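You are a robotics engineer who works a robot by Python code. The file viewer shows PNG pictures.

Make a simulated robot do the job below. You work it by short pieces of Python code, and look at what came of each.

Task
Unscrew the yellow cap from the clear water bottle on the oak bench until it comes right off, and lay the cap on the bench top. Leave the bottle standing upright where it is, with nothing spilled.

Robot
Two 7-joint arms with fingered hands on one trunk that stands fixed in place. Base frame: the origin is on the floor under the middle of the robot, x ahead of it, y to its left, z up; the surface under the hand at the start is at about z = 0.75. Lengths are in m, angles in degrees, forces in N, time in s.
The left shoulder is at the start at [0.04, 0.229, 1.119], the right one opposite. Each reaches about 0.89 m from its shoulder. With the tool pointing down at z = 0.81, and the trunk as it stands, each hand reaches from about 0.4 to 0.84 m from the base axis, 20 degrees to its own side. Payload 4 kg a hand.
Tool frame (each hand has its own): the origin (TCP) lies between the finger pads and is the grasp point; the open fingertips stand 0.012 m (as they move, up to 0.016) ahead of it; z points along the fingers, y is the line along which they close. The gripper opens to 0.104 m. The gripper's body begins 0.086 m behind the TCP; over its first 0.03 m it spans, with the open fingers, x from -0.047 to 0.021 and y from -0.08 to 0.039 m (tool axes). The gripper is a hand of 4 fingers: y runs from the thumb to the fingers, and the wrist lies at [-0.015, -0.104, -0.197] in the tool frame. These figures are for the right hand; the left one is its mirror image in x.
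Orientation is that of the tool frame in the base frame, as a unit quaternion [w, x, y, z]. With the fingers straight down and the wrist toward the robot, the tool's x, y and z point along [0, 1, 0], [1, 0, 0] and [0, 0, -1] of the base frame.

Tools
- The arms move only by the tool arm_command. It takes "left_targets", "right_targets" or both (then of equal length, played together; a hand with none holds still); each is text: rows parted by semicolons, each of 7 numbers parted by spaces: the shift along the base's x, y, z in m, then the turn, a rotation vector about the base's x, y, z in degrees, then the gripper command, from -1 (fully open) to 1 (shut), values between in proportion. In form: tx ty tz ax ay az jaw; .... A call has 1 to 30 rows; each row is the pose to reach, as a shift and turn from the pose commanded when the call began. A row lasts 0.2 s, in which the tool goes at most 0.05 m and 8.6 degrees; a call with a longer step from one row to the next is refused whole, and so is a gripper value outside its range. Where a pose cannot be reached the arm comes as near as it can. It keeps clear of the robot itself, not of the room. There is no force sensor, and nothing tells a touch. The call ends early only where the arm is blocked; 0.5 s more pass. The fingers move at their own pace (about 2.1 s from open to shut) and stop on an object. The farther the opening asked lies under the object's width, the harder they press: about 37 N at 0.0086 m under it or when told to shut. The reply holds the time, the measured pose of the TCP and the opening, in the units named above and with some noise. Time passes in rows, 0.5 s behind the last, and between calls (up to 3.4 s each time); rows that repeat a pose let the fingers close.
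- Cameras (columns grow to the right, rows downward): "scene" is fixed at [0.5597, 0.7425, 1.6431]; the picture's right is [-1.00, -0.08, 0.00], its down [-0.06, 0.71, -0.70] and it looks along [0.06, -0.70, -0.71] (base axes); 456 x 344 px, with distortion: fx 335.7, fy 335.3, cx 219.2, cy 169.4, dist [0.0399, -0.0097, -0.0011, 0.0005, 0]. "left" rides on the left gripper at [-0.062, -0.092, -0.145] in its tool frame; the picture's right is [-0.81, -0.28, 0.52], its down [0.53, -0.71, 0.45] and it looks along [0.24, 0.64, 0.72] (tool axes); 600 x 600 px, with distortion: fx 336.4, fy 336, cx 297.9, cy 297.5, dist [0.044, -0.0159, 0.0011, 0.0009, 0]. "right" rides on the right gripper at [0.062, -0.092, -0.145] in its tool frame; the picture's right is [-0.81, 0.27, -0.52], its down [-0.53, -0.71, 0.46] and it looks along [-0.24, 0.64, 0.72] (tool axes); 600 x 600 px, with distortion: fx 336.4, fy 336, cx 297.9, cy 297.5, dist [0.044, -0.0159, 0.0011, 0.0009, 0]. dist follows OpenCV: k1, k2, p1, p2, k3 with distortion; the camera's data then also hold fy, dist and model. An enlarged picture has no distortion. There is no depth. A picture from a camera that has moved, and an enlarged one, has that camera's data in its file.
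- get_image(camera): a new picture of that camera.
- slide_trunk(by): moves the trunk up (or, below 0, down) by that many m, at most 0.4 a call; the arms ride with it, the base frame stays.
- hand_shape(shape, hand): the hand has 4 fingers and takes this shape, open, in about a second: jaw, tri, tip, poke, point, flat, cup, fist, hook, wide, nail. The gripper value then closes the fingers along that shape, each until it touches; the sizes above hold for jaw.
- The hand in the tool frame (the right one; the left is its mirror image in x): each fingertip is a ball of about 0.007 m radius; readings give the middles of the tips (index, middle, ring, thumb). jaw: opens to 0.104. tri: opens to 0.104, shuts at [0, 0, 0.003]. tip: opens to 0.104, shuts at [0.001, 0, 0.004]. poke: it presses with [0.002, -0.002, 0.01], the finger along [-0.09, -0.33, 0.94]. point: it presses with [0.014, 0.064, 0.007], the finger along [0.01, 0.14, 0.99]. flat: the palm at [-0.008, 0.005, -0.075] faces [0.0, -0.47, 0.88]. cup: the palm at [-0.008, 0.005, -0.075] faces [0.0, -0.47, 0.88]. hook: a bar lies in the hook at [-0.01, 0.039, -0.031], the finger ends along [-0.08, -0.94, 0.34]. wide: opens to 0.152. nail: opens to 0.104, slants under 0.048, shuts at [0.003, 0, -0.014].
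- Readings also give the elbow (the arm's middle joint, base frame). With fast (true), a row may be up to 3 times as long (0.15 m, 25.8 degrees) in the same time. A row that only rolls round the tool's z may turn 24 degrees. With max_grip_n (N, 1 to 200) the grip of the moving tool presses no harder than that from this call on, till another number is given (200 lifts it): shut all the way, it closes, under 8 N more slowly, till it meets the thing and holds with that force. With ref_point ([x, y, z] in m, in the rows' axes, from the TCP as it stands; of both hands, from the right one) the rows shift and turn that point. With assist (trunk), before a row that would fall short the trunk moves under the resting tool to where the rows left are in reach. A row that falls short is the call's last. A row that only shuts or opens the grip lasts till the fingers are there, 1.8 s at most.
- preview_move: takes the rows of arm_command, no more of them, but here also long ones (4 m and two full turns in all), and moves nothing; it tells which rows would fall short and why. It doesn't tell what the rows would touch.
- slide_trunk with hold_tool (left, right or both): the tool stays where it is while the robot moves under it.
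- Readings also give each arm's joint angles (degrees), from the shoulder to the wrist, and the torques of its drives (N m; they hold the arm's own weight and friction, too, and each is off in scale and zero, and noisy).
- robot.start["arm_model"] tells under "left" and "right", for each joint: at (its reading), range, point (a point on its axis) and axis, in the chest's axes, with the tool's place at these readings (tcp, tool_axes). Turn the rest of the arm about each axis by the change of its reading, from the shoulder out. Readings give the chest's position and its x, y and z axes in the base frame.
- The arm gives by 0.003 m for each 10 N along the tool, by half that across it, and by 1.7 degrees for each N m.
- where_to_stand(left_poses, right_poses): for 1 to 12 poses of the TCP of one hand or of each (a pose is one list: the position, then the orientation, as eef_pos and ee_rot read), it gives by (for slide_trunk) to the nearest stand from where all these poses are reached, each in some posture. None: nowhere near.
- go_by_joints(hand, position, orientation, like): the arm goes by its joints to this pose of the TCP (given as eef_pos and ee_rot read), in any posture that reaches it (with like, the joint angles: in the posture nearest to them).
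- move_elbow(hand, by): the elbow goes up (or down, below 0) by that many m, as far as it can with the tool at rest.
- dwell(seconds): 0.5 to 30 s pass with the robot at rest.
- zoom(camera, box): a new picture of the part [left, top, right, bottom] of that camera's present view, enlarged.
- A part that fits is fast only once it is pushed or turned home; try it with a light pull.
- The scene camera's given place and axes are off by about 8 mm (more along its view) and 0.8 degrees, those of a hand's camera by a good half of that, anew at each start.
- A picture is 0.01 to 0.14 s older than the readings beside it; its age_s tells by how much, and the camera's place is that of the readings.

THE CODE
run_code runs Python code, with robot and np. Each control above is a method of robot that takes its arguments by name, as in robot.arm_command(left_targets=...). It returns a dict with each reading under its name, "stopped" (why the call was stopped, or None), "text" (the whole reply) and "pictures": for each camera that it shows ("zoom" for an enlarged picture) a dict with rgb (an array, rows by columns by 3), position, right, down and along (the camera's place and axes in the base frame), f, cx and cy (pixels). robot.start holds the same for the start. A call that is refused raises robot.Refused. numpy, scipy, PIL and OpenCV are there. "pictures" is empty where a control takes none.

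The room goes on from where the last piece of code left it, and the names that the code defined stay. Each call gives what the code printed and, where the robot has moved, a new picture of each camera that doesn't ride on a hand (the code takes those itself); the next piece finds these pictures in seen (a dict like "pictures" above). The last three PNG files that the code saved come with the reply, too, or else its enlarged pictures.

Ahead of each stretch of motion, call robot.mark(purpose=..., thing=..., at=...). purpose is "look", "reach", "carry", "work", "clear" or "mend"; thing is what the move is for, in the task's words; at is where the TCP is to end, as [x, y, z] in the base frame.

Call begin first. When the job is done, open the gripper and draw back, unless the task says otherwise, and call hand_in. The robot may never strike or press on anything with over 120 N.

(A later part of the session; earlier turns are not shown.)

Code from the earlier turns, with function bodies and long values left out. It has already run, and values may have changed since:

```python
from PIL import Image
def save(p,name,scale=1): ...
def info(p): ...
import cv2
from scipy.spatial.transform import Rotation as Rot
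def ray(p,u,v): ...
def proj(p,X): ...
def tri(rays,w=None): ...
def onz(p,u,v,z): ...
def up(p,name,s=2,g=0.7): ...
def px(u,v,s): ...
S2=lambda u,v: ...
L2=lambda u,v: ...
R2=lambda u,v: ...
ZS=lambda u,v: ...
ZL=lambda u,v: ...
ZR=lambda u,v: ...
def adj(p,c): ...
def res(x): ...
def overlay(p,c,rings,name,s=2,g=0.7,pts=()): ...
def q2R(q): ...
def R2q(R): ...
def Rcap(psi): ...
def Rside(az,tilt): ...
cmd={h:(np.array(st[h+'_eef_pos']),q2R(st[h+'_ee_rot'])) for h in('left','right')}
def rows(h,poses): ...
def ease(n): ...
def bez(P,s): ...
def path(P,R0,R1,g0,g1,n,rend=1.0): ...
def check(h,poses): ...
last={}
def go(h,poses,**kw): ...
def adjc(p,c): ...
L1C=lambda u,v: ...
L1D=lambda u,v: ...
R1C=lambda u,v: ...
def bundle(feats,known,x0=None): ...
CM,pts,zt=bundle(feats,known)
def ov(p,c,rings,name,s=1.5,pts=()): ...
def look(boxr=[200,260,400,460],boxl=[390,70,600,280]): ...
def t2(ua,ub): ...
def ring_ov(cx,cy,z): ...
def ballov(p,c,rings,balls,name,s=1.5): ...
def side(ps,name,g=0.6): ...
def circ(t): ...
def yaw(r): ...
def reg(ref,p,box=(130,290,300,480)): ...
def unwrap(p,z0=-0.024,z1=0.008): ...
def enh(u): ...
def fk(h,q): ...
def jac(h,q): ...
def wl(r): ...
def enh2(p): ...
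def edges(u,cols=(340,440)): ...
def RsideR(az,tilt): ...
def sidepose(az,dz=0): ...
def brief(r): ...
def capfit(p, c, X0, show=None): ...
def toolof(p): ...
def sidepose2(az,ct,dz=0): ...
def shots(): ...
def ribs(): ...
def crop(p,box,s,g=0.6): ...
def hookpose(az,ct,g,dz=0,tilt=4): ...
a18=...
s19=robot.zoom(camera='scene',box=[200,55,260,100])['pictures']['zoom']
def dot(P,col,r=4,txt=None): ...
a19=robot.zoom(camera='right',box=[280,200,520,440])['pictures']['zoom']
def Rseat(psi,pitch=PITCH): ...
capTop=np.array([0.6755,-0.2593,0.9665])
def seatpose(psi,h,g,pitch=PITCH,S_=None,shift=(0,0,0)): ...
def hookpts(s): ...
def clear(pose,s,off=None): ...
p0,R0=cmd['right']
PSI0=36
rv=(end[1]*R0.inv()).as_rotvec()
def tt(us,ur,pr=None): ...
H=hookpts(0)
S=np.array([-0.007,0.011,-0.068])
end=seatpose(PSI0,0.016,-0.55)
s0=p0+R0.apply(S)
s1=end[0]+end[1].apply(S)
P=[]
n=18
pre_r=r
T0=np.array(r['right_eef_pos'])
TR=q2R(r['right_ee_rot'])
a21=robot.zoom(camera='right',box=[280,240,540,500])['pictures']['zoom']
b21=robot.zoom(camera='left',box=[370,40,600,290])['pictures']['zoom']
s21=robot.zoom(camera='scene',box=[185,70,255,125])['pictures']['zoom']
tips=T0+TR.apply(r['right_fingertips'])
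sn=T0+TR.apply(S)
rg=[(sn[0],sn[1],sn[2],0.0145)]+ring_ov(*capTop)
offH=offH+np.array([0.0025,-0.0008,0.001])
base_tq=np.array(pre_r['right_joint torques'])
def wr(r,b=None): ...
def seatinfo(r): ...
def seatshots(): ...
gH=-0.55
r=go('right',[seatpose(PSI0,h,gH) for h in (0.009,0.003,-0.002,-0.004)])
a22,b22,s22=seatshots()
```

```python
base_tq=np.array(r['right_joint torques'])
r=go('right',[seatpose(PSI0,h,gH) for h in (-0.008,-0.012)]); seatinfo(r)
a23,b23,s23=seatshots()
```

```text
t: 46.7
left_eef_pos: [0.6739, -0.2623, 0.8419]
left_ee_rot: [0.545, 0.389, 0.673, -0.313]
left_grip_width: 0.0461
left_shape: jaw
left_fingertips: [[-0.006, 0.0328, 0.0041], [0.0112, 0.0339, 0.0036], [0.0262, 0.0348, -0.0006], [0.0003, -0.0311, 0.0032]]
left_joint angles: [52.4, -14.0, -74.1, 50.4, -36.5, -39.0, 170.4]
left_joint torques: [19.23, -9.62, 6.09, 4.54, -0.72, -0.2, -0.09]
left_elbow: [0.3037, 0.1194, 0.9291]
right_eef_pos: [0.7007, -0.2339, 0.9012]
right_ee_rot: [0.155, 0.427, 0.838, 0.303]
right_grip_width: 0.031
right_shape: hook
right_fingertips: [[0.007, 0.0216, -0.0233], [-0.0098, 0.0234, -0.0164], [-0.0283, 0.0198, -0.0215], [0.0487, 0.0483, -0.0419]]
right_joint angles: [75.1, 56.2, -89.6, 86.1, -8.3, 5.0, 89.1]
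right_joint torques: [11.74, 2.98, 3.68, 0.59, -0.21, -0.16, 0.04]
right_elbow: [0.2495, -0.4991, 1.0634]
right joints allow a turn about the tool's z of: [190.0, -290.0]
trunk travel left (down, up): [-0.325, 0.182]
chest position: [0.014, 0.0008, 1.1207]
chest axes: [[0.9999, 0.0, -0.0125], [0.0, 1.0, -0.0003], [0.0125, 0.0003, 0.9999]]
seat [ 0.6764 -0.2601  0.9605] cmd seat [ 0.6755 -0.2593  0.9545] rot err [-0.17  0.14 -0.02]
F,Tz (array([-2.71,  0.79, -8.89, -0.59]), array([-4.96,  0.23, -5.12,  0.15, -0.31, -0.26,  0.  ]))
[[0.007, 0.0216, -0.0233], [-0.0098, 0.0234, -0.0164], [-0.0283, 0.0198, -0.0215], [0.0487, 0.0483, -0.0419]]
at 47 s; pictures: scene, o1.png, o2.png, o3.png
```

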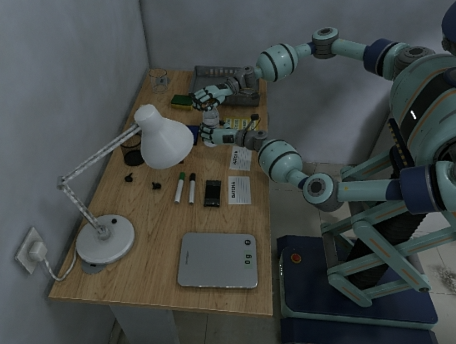

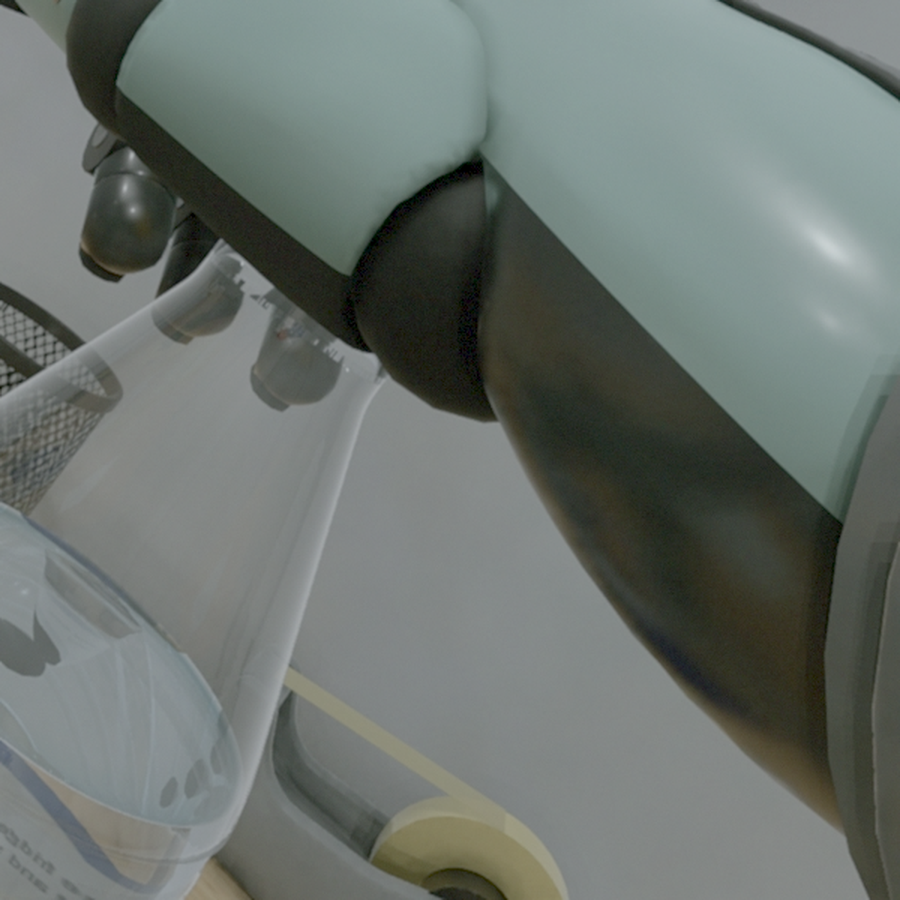

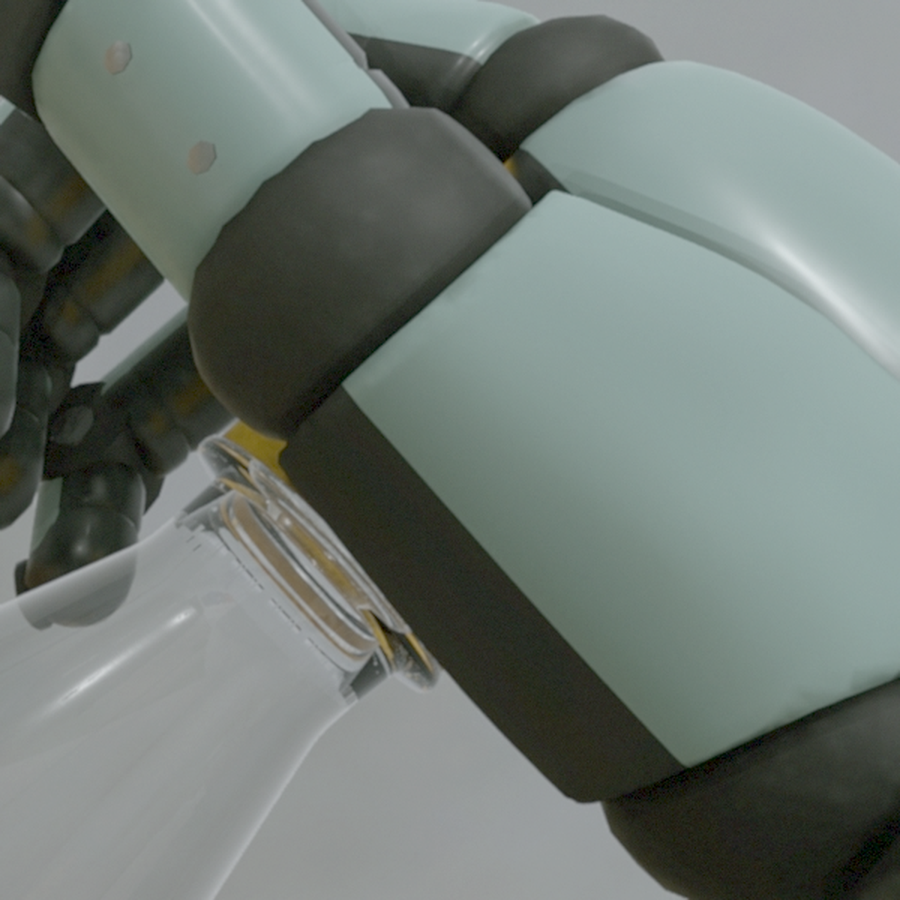

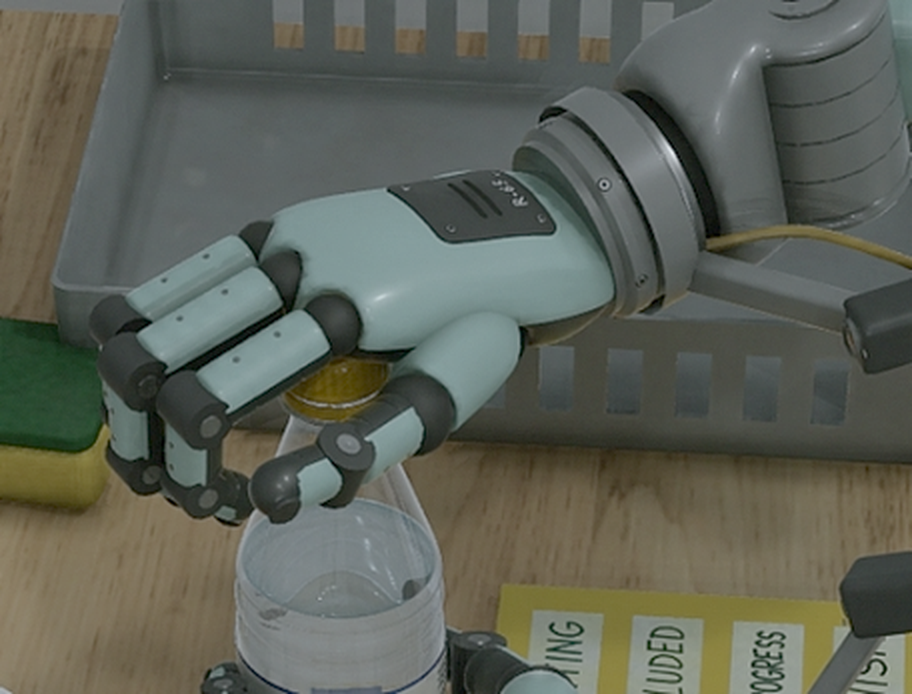

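```python
r=last['r']; T0=np.array(r['right_eef_pos']); TR=q2R(r['right_ee_rot'])
def tsl(us,ul,s_,b_):
    X,e=tri([ray(adjc(s_,CM['s']),*px(us[0]-6,us[1]-2,2)),ray(adjc(b_,CM['l']),*px(*ul,1.5))],[0.3,1]); return np.round(X,4),np.round(TR.inv().apply(X-T0),4),np.round(e,4)
print('index MCP',tsl((328,324),(560,108),s23,b23))
print('thumb MCP',tsl((415,410),(352,262),s23,b23))
def onx(p,uv,s,xx,T0=T0,TR=TR):
    o,dd=ray(adjc(p,CM['s']),*px(uv[0]-6,uv[1]-2,s)); ot=TR.inv().apply(o-T0); dt=TR.inv().apply(dd); X=ot+dt*(xx-ot[0])/dt[0]; return np.round(X,4),np.round(T0+TR.apply(X),4)
for n,uv,xx in (('idx MCP',(328,324),0.007),('idx PIP',(195,402),0.007),('idx DIP',(187,489),0.007),('mid MCP',(272,282),-0.0105),('mid PIP',(135,366),-0.0105),('ring MCP',(262,246),-0.028),('ring PIP',(120,325),-0.028)): print(n,onx(s23,uv,2,xx))
l23=robot.get_image(camera='left')['pictures']['left']
z=robot.zoom(camera='left',box=[400,0,600,200])['pictures']['zoom']; up(z,'o1.png',1.5,0.45)
z2=robot.zoom(camera='scene',box=[190,83,230,113])['pictures']['zoom']; up(z2,'o2.png',2,0.5)
```

```text
index MCP (array([ 0.6723, -0.2402,  0.9801]), array([ 0.0115,  0.03  , -0.0777]), array([0.0001, 0.    ]))
thumb MCP (array([ 0.6485, -0.2318,  0.9574]), array([ 0.0323,  0.0045, -0.0695]), array([0.0018, 0.0005]))
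idx MCP (array([ 0.007 ,  0.0258, -0.0768]), array([ 0.6729, -0.2454,  0.9767]))
idx PIP (array([ 0.007 ,  0.0514, -0.0418]), array([ 0.7069, -0.2207,  0.9663]))
idx DIP (array([ 0.007 ,  0.0369, -0.0184]), array([ 0.7099, -0.2185,  0.9389]))
mid MCP (array([-0.0105,  0.0355, -0.0767]), array([ 0.6892, -0.2551,  0.9828]))
mid PIP (array([-0.0105,  0.0611, -0.0396]), array([ 0.7243, -0.2297,  0.9708]))
ring MCP (array([-0.028 ,  0.03  , -0.0806]), array([ 0.694 , -0.2732,  0.9824]))
ring PIP (array([-0.028 ,  0.0583, -0.0438]), array([ 0.7307, -0.2467,  0.9722]))
at 47 s; pictures: o1.png, o2.png
```

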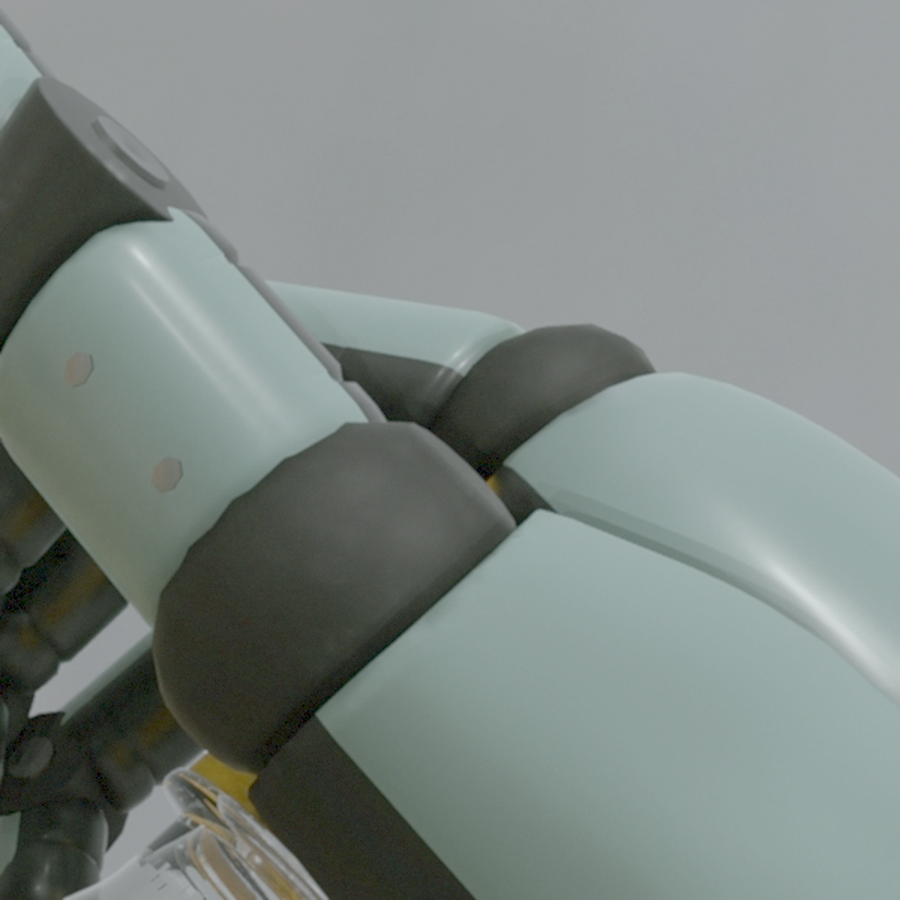

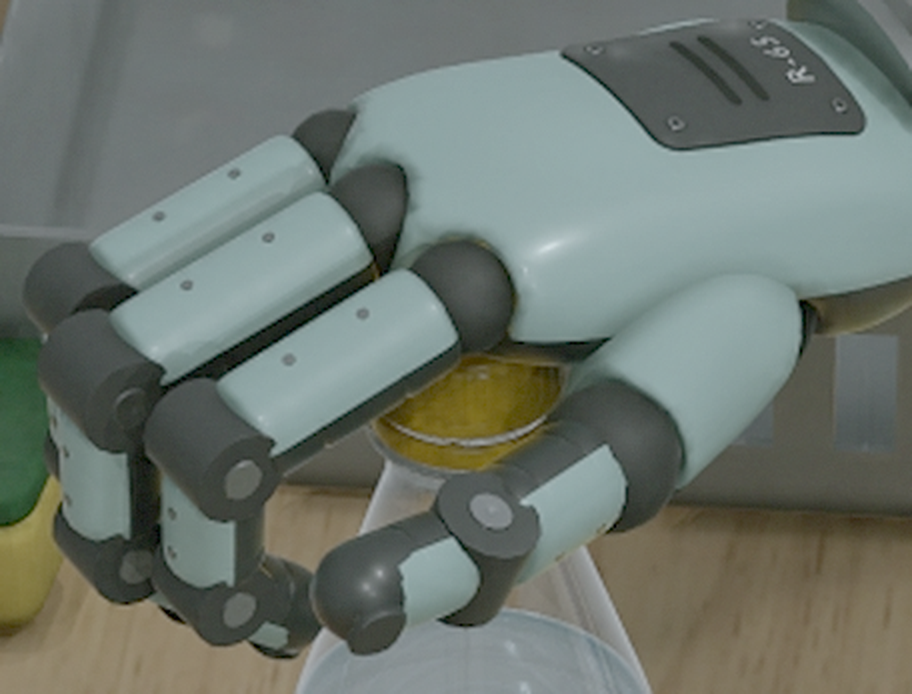

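```python
pA=seatpose(PSI0,-0.003,gH)
S=np.array([-0.004,0.0238,-0.0677])
robot.mark(purpose='work',thing='yellow cap',at=list(map(float,seatpose(PSI0,0,0)[0])))
pB=seatpose(PSI0,0.005,gH)
P=[pA,((pA[0]+pB[0])/2+[0,0,0.001],pB[1],gH),pB]+[seatpose(PSI0,h,gH) for h in (0.0,-0.005,-0.010,-0.015)]
print(check('right',P))
r=go('right',P); seatinfo(r)
def seatshots():
    a=robot.zoom(camera='right',box=[280,240,540,500])['pictures']['zoom']; b=robot.zoom(camera='left',box=[390,70,600,280])['pictures']['zoom']; s=robot.zoom(camera='scene',box=[190,83,230,113])['pictures']['zoom']
    up(a,'o1.png',1.5,0.5); up(b,'o2.png',1.5,0.5); up(s,'o3.png',2,0.5); return a,b,s
a24,b24,s24=seatshots()
```

```text
(np.float64(0.009), 0)
t: 48.5
left_eef_pos: [0.673, -0.2615, 0.8424]
left_ee_rot: [0.545, 0.389, 0.673, -0.313]
left_grip_width: 0.0461
left_shape: jaw
left_fingertips: [[-0.006, 0.0328, 0.0041], [0.0112, 0.0339, 0.0036], [0.0282, 0.0359, 0.0004], [0.0003, -0.0311, 0.0032]]
left_joint angles: [52.5, -14.2, -74.1, 49.9, -36.7, -38.7, 170.7]
left_joint torques: [20.58, -10.93, 6.29, 4.76, -1.0, -0.12, 0.01]
left_elbow: [0.3019, 0.1155, 0.9274]
right_eef_pos: [0.6928, -0.2431, 0.9001]
right_ee_rot: [0.155, 0.428, 0.837, 0.303]
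right_grip_width: 0.031
right_shape: hook
right_fingertips: [[0.007, 0.0216, -0.0233], [-0.0098, 0.0234, -0.0164], [-0.0283, 0.0198, -0.0215], [0.0487, 0.0483, -0.0419]]
right_joint angles: [74.3, 57.7, -89.0, 86.9, -8.0, 5.5, 88.5]
right_joint torques: [1.34, 3.55, -4.41, -0.83, -0.74, -0.41, -0.28]
right_elbow: [0.2394, -0.503, 1.0642]
right joints allow a turn about the tool's z of: [220.0, -290.0]
trunk travel left (down, up): [-0.325, 0.182]
chest position: [0.0115, 0.0009, 1.1193]
chest axes: [[0.9999, 0.0, -0.0109], [0.0, 1.0, -0.0006], [0.0109, 0.0006, 0.9999]]
seat [ 0.6748 -0.261   0.9673] cmd seat [ 0.6755 -0.2593  0.9515] rot err [-0.12  0.16 -0.17]
F,Tz (array([ -2.4 ,  -0.29, -25.08,  -0.52]), array([-15.36,   0.8 , -13.21,  -1.27,  -0.84,  -0.51,  -0.32]))
[[0.007, 0.0216, -0.0233], [-0.0098, 0.0234, -0.0164], [-0.0283, 0.0198, -0.0215], [0.0487, 0.0483, -0.0419]]
at 49 s; pictures: scene, o1.png, o2.png, o3.png
```

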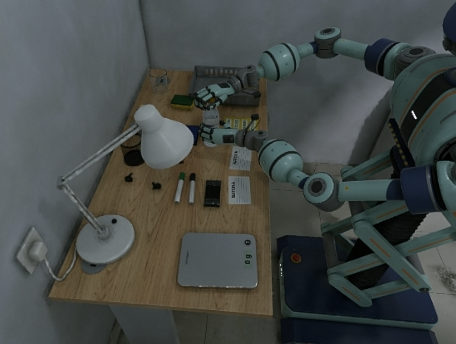

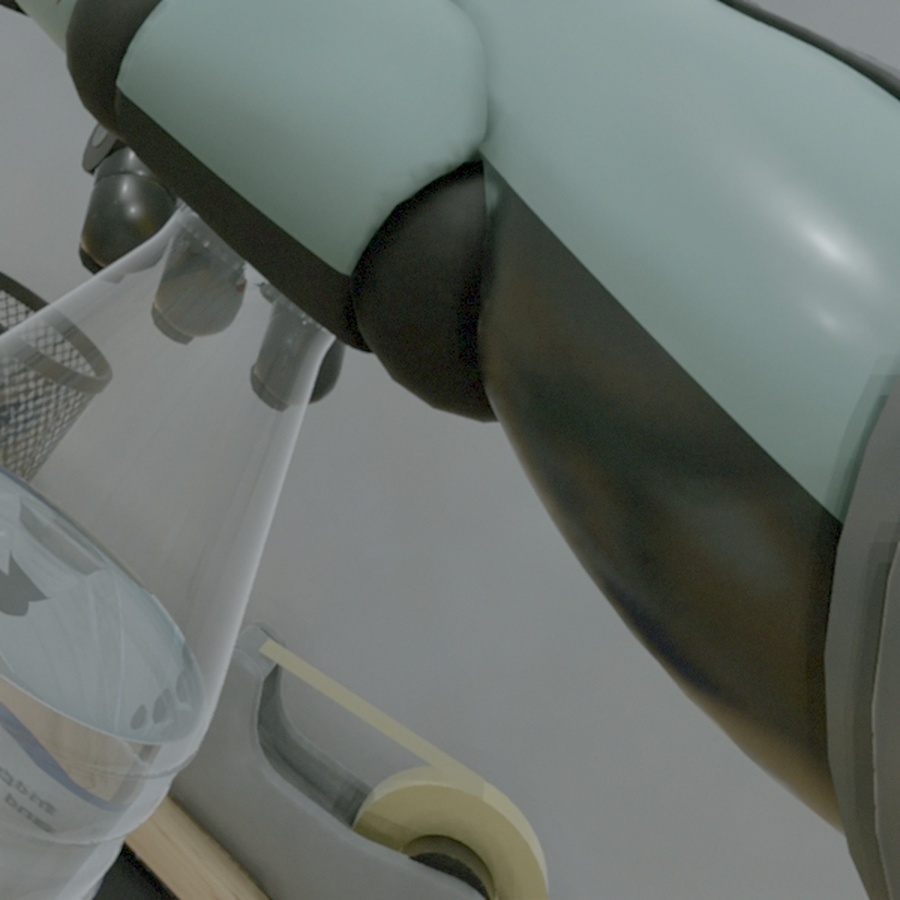

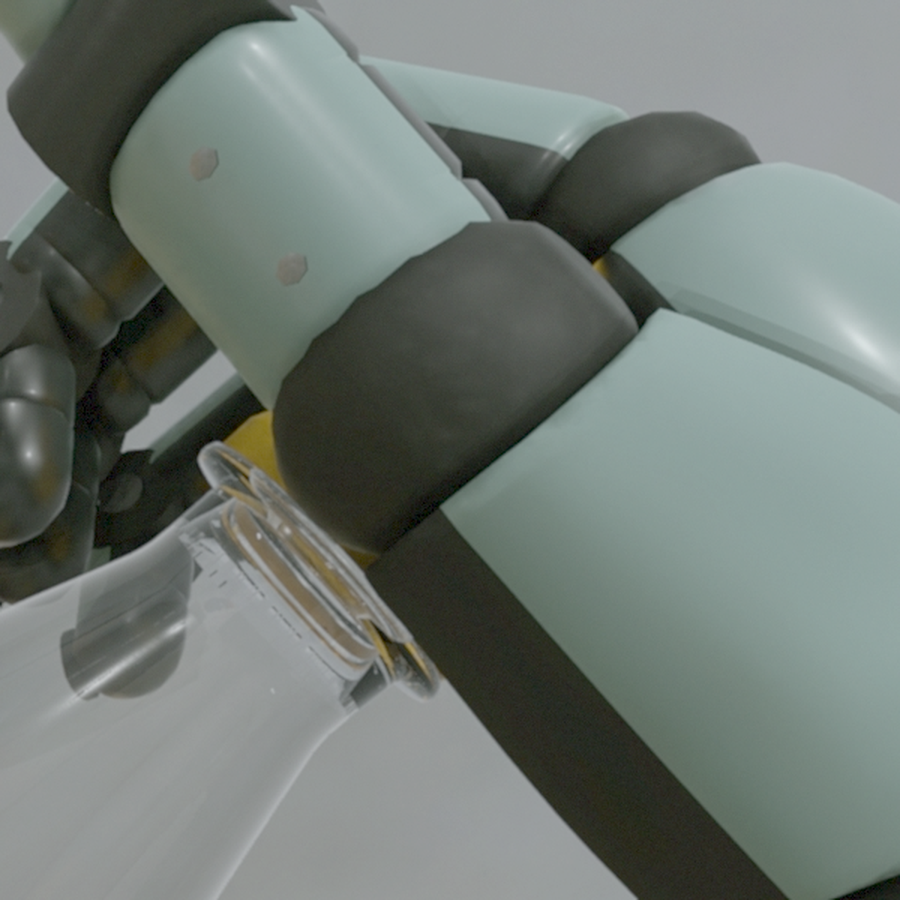

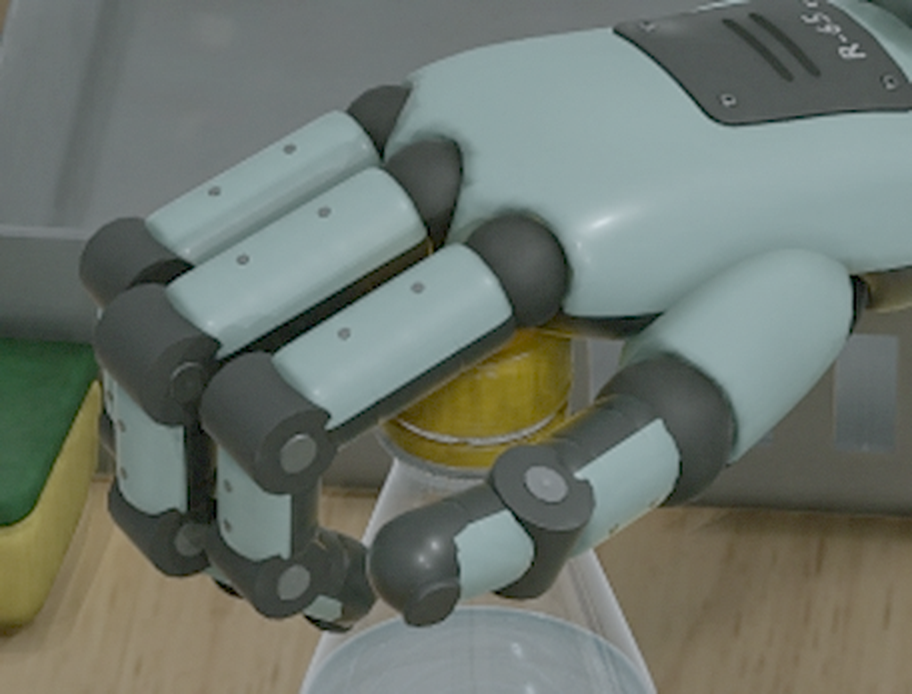

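```python
Image.fromarray(np.hstack([crop(p,(40,80,250,290),2,0.45) for p in (a21,a22,a24)])).save('o1.png')
def shift(p,q,box):
    x0,y0,x1,y1=box; g=lambda z:cv2.cvtColor(z['rgb'],cv2.COLOR_RGB2GRAY).astype(np.float32)
    G=lambda z:cv2.resize(g(z)[y0-12:y1+12,x0-12:x1+12],None,fx=4,fy=4,interpolation=cv2.INTER_CUBIC)
    m=cv2.matchTemplate(G(q),G(p)[48:-48,48:-48],cv2.TM_CCOEFF_NORMED); _,v,_,loc=cv2.minMaxLoc(m); return (np.array(loc)-48)/4,round(v,2)
for q in (a23,a24): print('index',shift(a22,q,(46,110,75,170)),'thumb',shift(a22,q,(35,20,70,70)))
```

```text
index (array([0., 0.]), 1.0) thumb (array([0., 0.]), 1.0)
index (array([0., 0.]), 1.0) thumb (array([0., 0.]), 1.0)
at 49 s; pictures: o1.png
```

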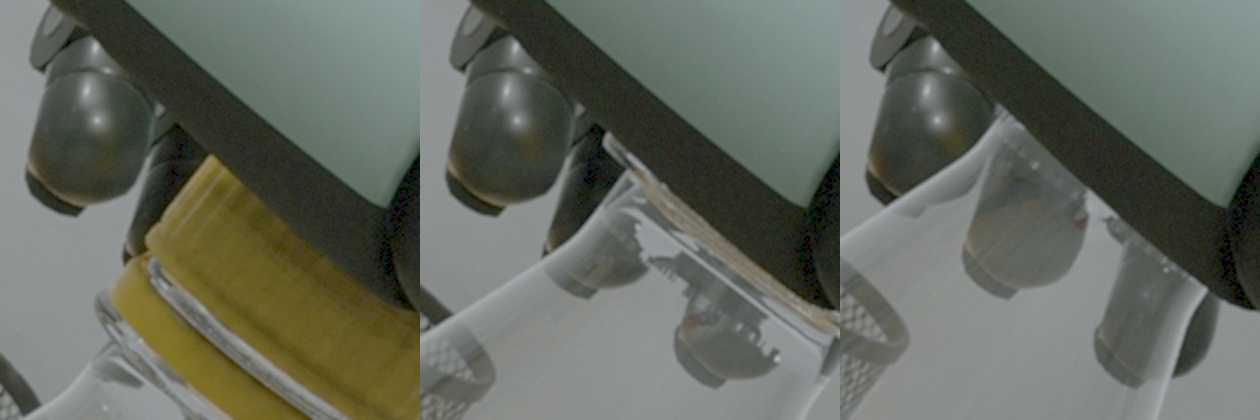

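```python
r=go('right',[seatpose(PSI0,h,gH,pitch=p) for h,p in ((-0.018,38),(-0.022,36),(-0.025,35))]); seatinfo(r)
a25,b25,s25=seatshots()
Image.fromarray(np.hstack([crop(p,(40,80,250,290),2,0.45) for p in (a22,a24,a25)])).save('o1.png')
print('index',shift(a22,a25,(46,110,75,170)))
```

```text
t: 49.4
left_eef_pos: [0.673, -0.2613, 0.8425]
left_ee_rot: [0.546, 0.389, 0.673, -0.313]
left_grip_width: 0.0458
left_shape: jaw
left_fingertips: [[-0.006, 0.0328, 0.0041], [0.0115, 0.0354, 0.0041], [0.0282, 0.0359, 0.0004], [0.0013, -0.031, 0.0035]]
left_joint angles: [52.5, -14.3, -74.1, 49.5, -36.8, -38.5, 170.9]
left_joint torques: [20.88, -11.11, 6.5, 5.44, -1.05, -0.17, -0.02]
left_elbow: [0.3067, 0.1152, 0.9261]
right_eef_pos: [0.6898, -0.2469, 0.8964]
right_ee_rot: [0.14, 0.433, 0.849, 0.269]
right_grip_width: 0.0312
right_shape: hook
right_fingertips: [[0.0073, 0.0223, -0.0228], [-0.0098, 0.0234, -0.0164], [-0.0283, 0.0198, -0.0215], [0.0487, 0.0483, -0.0419]]
right_joint angles: [85.0, 57.2, -102.5, 87.0, -8.1, 5.0, 94.1]
right_joint torques: [-6.47, 2.15, -10.56, -1.64, -1.14, -0.24, -0.46]
right_elbow: [0.2493, -0.5011, 1.095]
right joints allow a turn about the tool's z of: [190.0, -300.0]
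trunk travel left (down, up): [-0.325, 0.182]
chest position: [0.0111, 0.002, 1.1201]
chest axes: [[1.0, 0.0, -0.0098], [0.0, 1.0, -0.0011], [0.0098, 0.0011, 1.0]]
seat [ 0.676  -0.2614  0.9654] cmd seat [ 0.6755 -0.2593  0.9415] rot err [-0.04 -0.4  -0.13]
F,Tz (array([ 10.53,  -0.31, -40.05,   0.58]), array([-23.17,  -0.6 , -19.36,  -2.08,  -1.24,  -0.34,  -0.5 ]))
[[0.0073, 0.0223, -0.0228], [-0.0098, 0.0234, -0.0164], [-0.0283, 0.0198, -0.0215], [0.0487, 0.0483, -0.0419]]
index (array([ 5. , -6.5]), 0.89)
at 49 s; pictures: scene, o2.png, o3.png, o1.png
```

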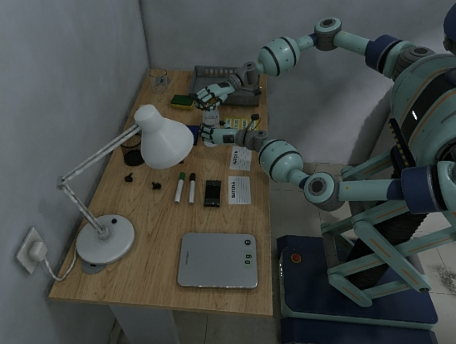

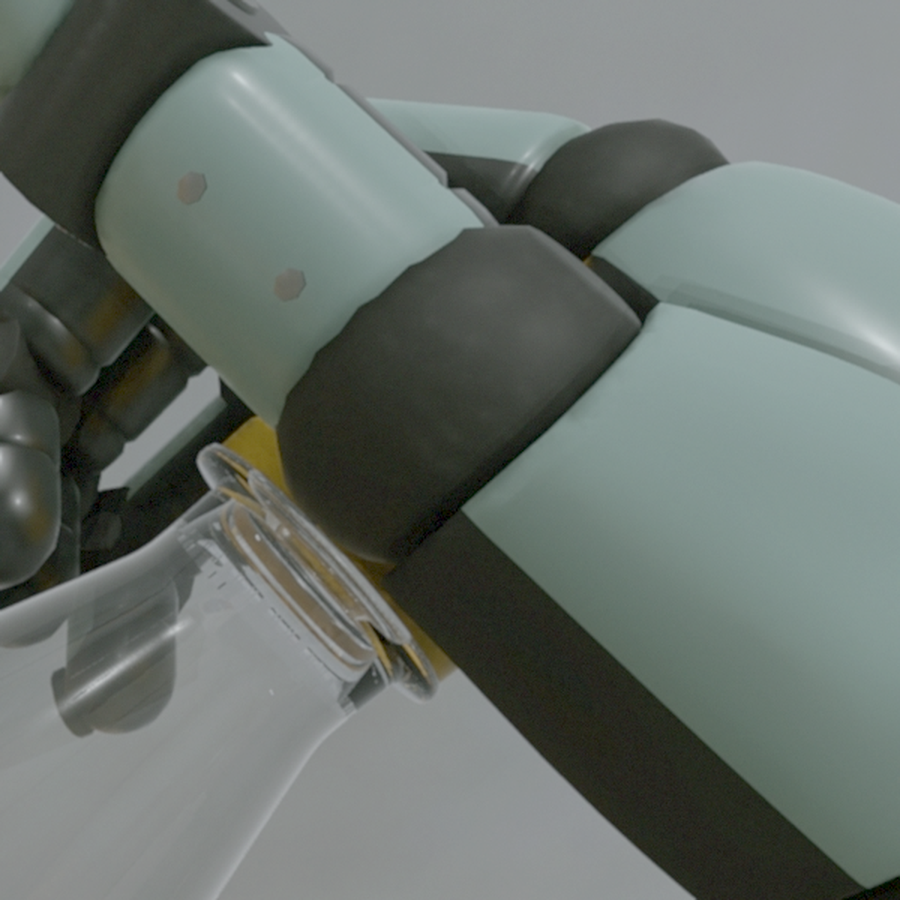

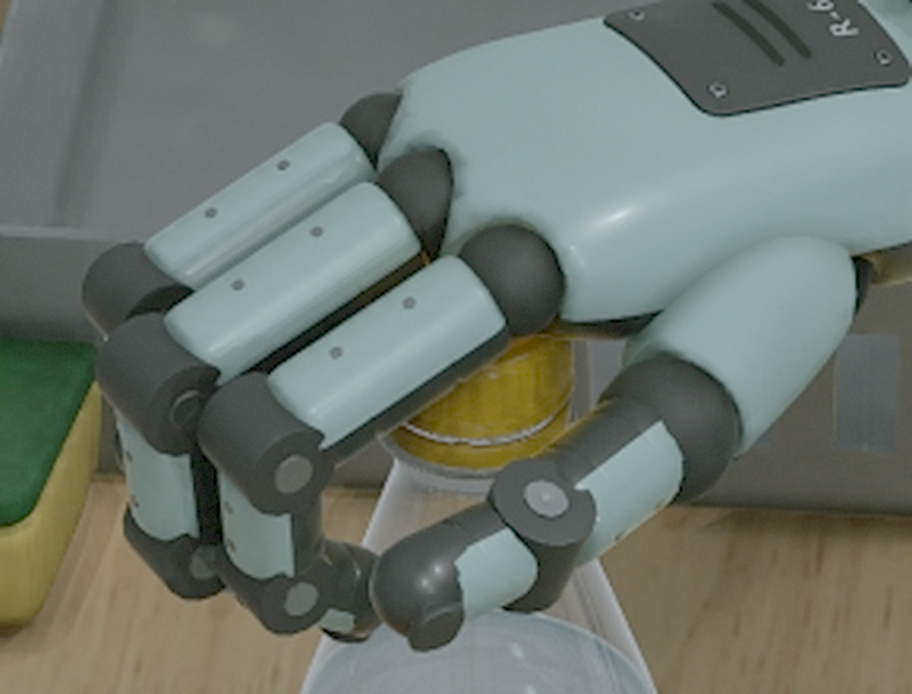

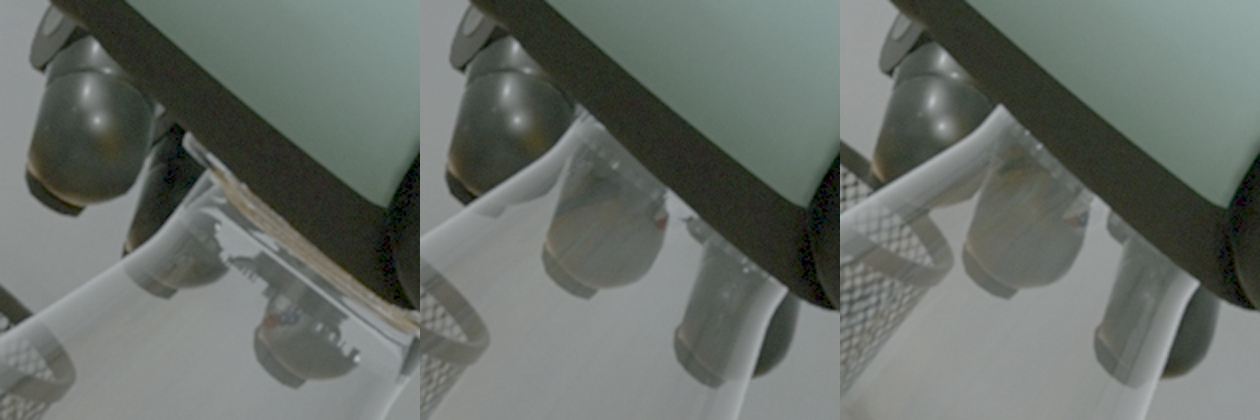

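```python
r=go('right',[seatpose(PSI0,-0.030,gH,pitch=34.5),seatpose(PSI0,-0.036,gH,pitch=34)]); seatinfo(r)
a26,b26,s26=seatshots(); print('index',shift(a22,a26,(46,110,75,170)))
if not r['stopped'] and abs(wr(r)[0][2])<75:
    r=go('right',[seatpose(PSI0+d,-0.036,gH,pitch=34) for d in (4,10,17)]); seatinfo(r); print(wl(r))
a27,b27,s27=seatshots(); print('index',shift(a22,a27,(46,110,75,170)))
side([a26,a27],'o1.png',0.5); side([b26,b27],'o2.png',0.5)
Image.fromarray(np.hstack([crop(p,(170,140,320,270),4,0.45) for p in (s26,s27)])).save('o3.png')
```

```text
t: 50.2
left_eef_pos: [0.6726, -0.2611, 0.8427]
left_ee_rot: [0.546, 0.389, 0.673, -0.313]
left_grip_width: 0.0455
left_shape: jaw
left_fingertips: [[-0.0057, 0.0333, 0.0042], [0.0115, 0.0354, 0.0041], [0.0282, 0.0359, 0.0004], [0.0013, -0.031, 0.0035]]
left_joint angles: [52.6, -14.5, -74.1, 49.1, -36.9, -38.3, 171.2]
left_joint torques: [21.17, -11.05, 6.4, 6.52, -1.23, -0.29, 0.01]
left_elbow: [0.3024, 0.1127, 0.9274]
right_eef_pos: [0.6875, -0.2462, 0.8962]
right_ee_rot: [0.135, 0.437, 0.851, 0.26]
right_grip_width: 0.0313
right_shape: hook
right_fingertips: [[0.0073, 0.0223, -0.0228], [-0.0098, 0.0234, -0.0164], [-0.0283, 0.0198, -0.0215], [0.0487, 0.0483, -0.0419]]
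right_joint angles: [87.6, 56.7, -106.0, 86.9, -7.9, 4.8, 95.6]
right_joint torques: [-15.6, 0.64, -18.55, -1.94, -1.49, -0.22, -0.72]
right_elbow: [0.2542, -0.5025, 1.1027]
right joints allow a turn about the tool's z of: [190.0, -300.0]
trunk travel left (down, up): [-0.325, 0.182]
chest position: [0.0094, 0.0015, 1.1192]
chest axes: [[1.0, 0.0, -0.0082], [0.0, 1.0, -0.0014], [0.0082, 0.0014, 1.0]]
seat [ 0.6749 -0.2599  0.9656] cmd seat [ 0.6755 -0.2593  0.9305] rot err [-0.09 -0.13 -0.41]
F,Tz (array([ 18.54,   1.06, -57.41,   0.98]), array([-32.3 ,  -2.11, -27.35,  -2.38,  -1.59,  -0.32,  -0.76]))
[[0.0073, 0.0223, -0.0228], [-0.0098, 0.0234, -0.0164], [-0.0283, 0.0198, -0.0215], [0.0487, 0.0483, -0.0419]]
index (array([ 5.5, -9. ]), 0.79)
t: 51.2
left_eef_pos: [0.6725, -0.2613, 0.8427]
left_ee_rot: [0.547, 0.387, 0.674, -0.31]
left_grip_width: 0.0455
left_shape: jaw
left_fingertips: [[-0.0057, 0.0333, 0.0042], [0.0115, 0.0354, 0.0041], [0.0282, 0.0359, 0.0004], [0.0, -0.0312, 0.0026]]
left_joint angles: [52.5, -14.7, -74.1, 48.9, -37.1, -38.9, 171.2]
left_joint torques: [21.41, -11.6, 6.72, 6.11, -1.49, -0.27, 0.15]
left_elbow: [0.302, 0.1112, 0.9298]
right_eef_pos: [0.683, -0.2423, 0.8952]
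right_ee_rot: [0.103, 0.312, 0.904, 0.273]
right_grip_width: 0.031
right_shape: hook
right_fingertips: [[0.0082, 0.0202, -0.0232], [-0.0098, 0.0234, -0.0164], [-0.0283, 0.0198, -0.0215], [0.0487, 0.0483, -0.0419]]
right_joint angles: [83.1, 53.2, -99.0, 74.0, -11.6, 29.0, 91.3]
right_joint torques: [-12.12, 3.15, -14.95, -4.09, -4.41, -0.86, -0.72]
right_elbow: [0.2666, -0.485, 1.0907]
right joints allow a turn about the tool's z of: [210.0, -50.0]
trunk travel left (down, up): [-0.325, 0.182]
chest position: [0.0095, 0.0018, 1.1191]
chest axes: [[1.0, 0.0, -0.0084], [0.0, 1.0, -0.0017], [0.0084, 0.0017, 1.0]]
seat [ 0.6741 -0.2582  0.9647] cmd seat [ 0.6755 -0.2593  0.9305] rot err [-0.62 -0.67 -1.36]
F,Tz (array([ 14.57,  -3.94, -49.94,   1.37]), array([-28.82,   0.4 , -23.75,  -4.53,  -4.51,  -0.96,  -0.76]))
[[0.0082, 0.0202, -0.0232], [-0.0098, 0.0234, -0.0164], [-0.0283, 0.0198, -0.0215], [0.0487, 0.0483, -0.0419]]
[-3.72  1.19  7.27 -0.39 -0.61  0.26]
index (array([-2.  ,  3.25]), 0.99)
at 51 s; pictures: scene, o1.png, o2.png, o3.png
```

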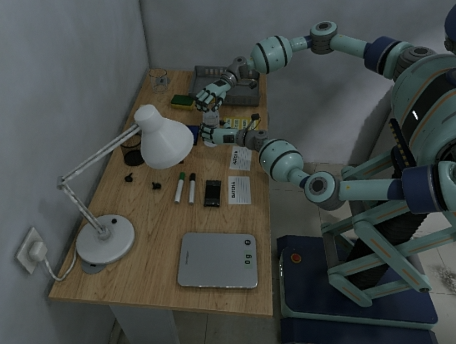

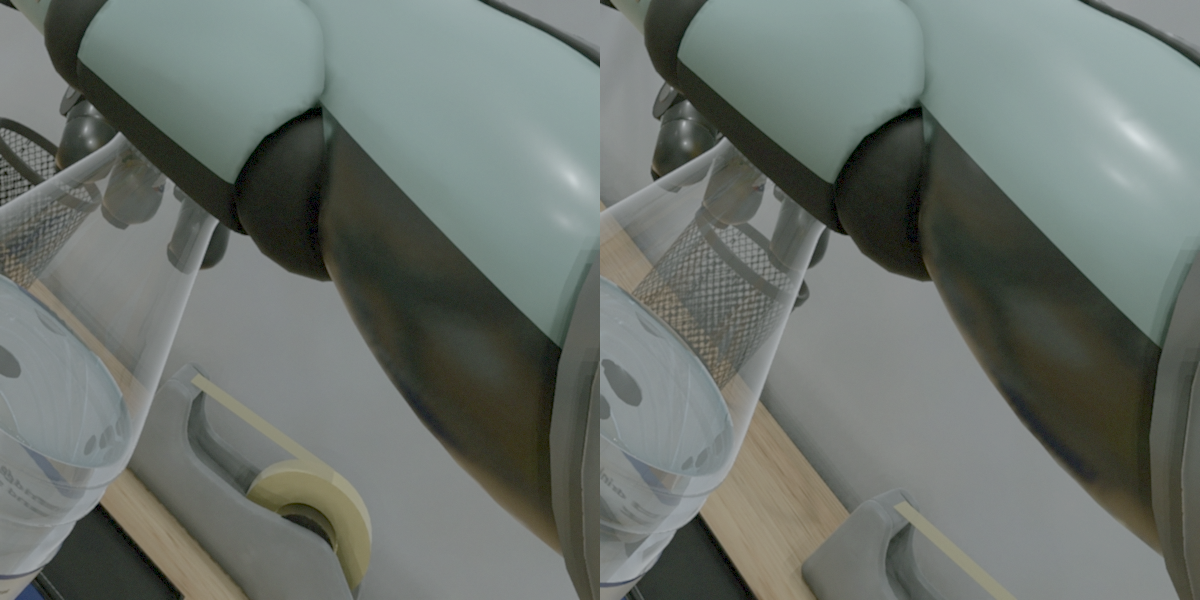

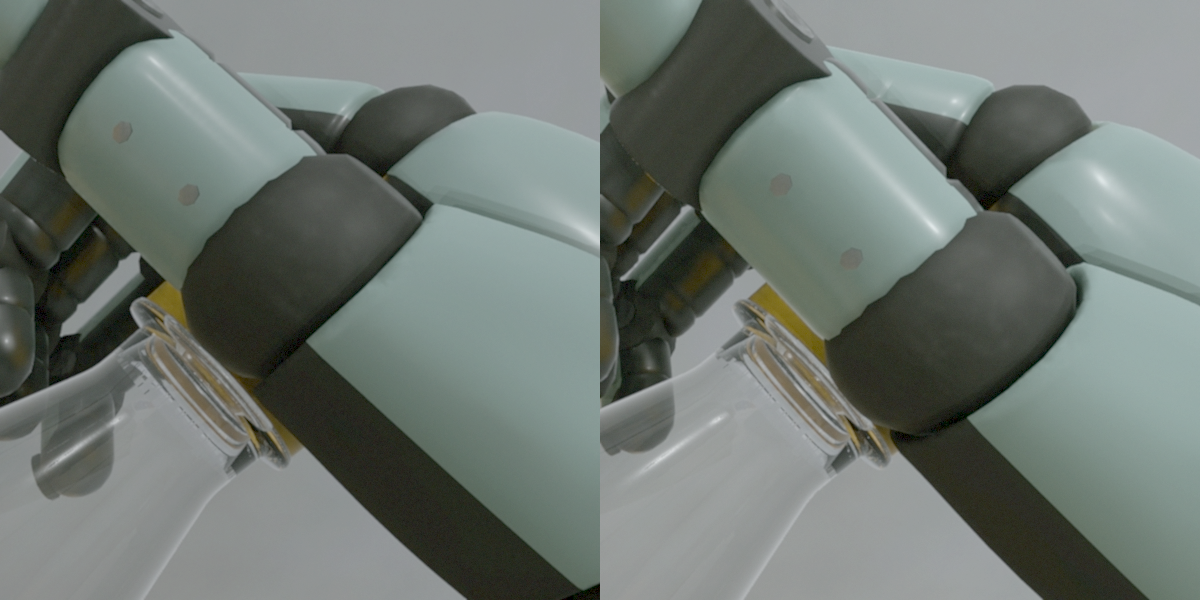

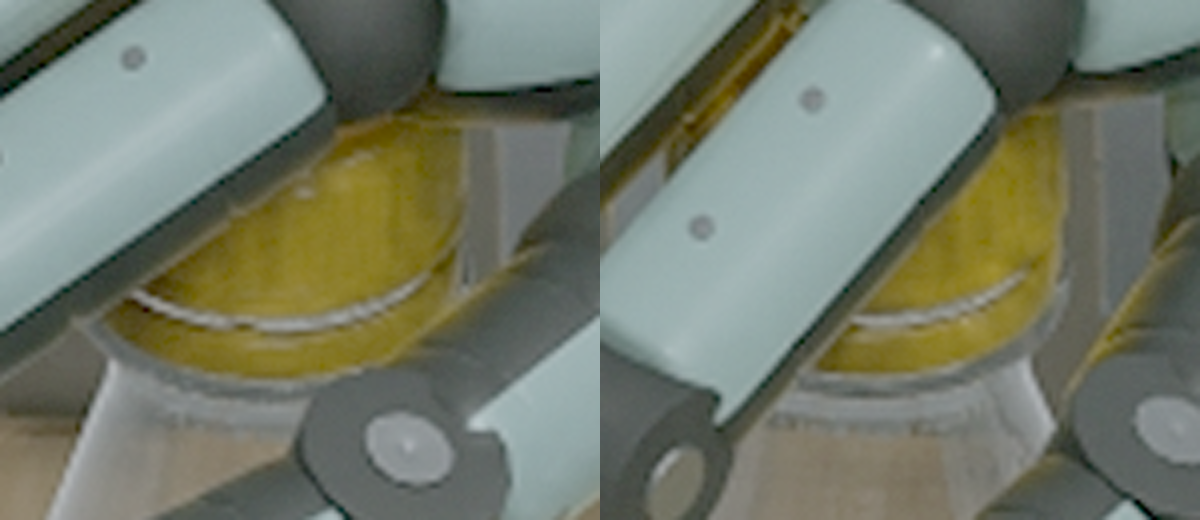

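```python
def prof_(p,y0,y1,x0,x1):
    g=p['rgb'][y0:y1,x0:x1,0].astype(float).mean(0); return g
s27b=robot.zoom(camera='scene',box=[190,83,230,113])['pictures']['zoom']
def E(p):
    g=p['rgb'][...,0].astype(np.float32); g=cv2.blur(g,(1,7)); e=np.clip(128+22*(g-cv2.GaussianBlur(g,(15,1),4)),0,255).astype(np.uint8)
    return cv2.resize(e[160:240,200:300],None,fx=6,fy=6,interpolation=cv2.INTER_CUBIC)
Image.fromarray(np.vstack([np.hstack([E(s24),E(s25)]),np.hstack([E(s26),E(s27b)])])).save('o1.png')
for p in (s24,s25,s26,s27b): print(np.round(prof_(p,188,205,255,290)).astype(int))
```

```text
[69 69 68 67 67 67 67 68 67 64 63 57 52 49 49 50 50 49 48 45 44 44 42 40
 39 36 34 33 33 38 39 37 33 33 33]
[66 67 68 66 65 65 67 68 68 68 67 62 56 52 51 51 52 50 48 47 46 46 45 44
 42 40 39 36 35 37 38 36 33 32 32]
[68 69 69 69 67 68 69 69 68 67 67 64 59 55 54 56 56 55 54 51 49 48 47 45
 43 42 40 37 35 36 36 35 33 32 31]
[41 43 47 52 57 64 67 67 66 65 63 63 65 68 71 71 70 69 69 68 68 67 66 65
 64 62 62 62 61 58 50 39 32 30 31]
at 51 s; pictures: o1.png
```

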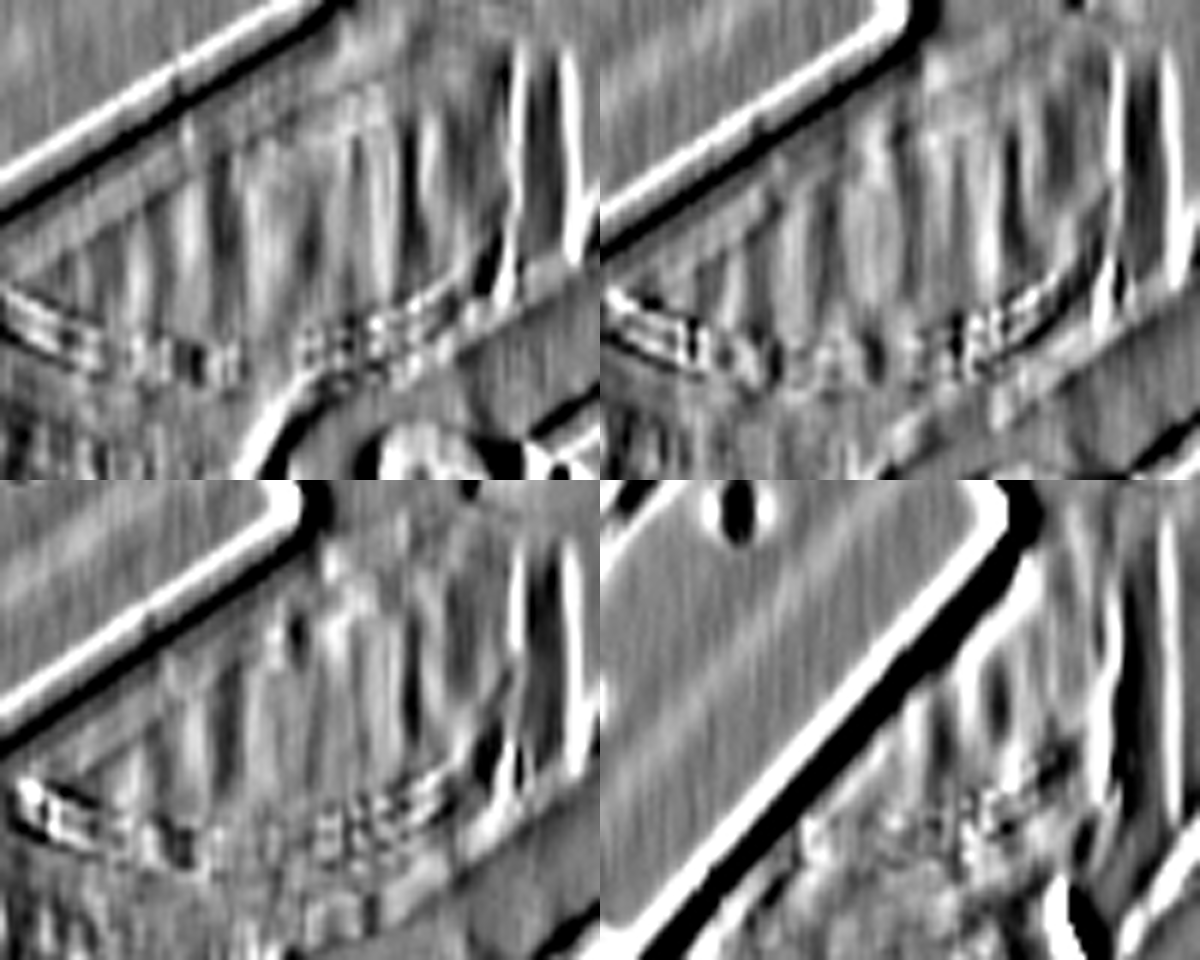

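```python
gH=-0.85; psi=PSI0+17
r=go('right',[seatpose(psi,-0.036,gH,pitch=p) for p in (33,30,27,25)]); seatinfo(r)
a28,b28,s28=seatshots()
a19b=None
Image.fromarray(np.hstack([crop(p,(20,50,260,290),2,0.45) for p in (a22,a27,a28)])).save('o1.png')
```

```text
t: 52.6
left_eef_pos: [0.6727, -0.2612, 0.8427]
left_ee_rot: [0.547, 0.387, 0.675, -0.31]
left_grip_width: 0.0455
left_shape: jaw
left_fingertips: [[-0.0057, 0.0333, 0.0042], [0.0115, 0.0354, 0.0041], [0.0282, 0.0359, 0.0004], [0.0, -0.0312, 0.0026]]
left_joint angles: [52.5, -14.7, -74.1, 49.0, -37.0, -38.9, 171.1]
left_joint torques: [21.55, -10.69, 6.47, 6.54, -1.37, -0.1, 0.15]
left_elbow: [0.3049, 0.1143, 0.9263]
right_eef_pos: [0.6775, -0.2492, 0.8927]
right_ee_rot: [0.082, 0.315, 0.922, 0.211]
right_grip_width: 0.0374
right_shape: hook
right_fingertips: [[0.0079, 0.0313, -0.0183], [-0.0094, 0.032, -0.0116], [-0.028, 0.0272, -0.0177], [0.0487, 0.0483, -0.0419]]
right_joint angles: [91.8, 52.1, -109.3, 74.7, -18.3, 29.2, 101.5]
right_joint torques: [-9.91, 2.06, -14.14, -2.72, -4.03, -0.01, -0.62]
right_elbow: [0.2721, -0.4829, 1.1126]
right joints allow a turn about the tool's z of: [200.0, -50.0]
trunk travel left (down, up): [-0.325, 0.182]
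chest position: [0.0098, 0.0016, 1.1191]
chest axes: [[1.0, 0.0, -0.0087], [0.0, 1.0, -0.0015], [0.0087, 0.0015, 1.0]]
seat [ 0.6744 -0.2575  0.964 ] cmd seat [ 0.6755 -0.2593  0.9305] rot err [ 0.27 -1.52 -0.96]
F,Tz (array([ 17.1 ,  -2.54, -48.54,   1.07]), array([-26.61,  -0.69, -22.94,  -3.16,  -4.13,  -0.11,  -0.66]))
[[0.0079, 0.0313, -0.0183], [-0.0094, 0.032, -0.0116], [-0.028, 0.0272, -0.0177], [0.0487, 0.0483, -0.0419]]
at 53 s; pictures: scene, o2.png, o3.png, o1.png
```

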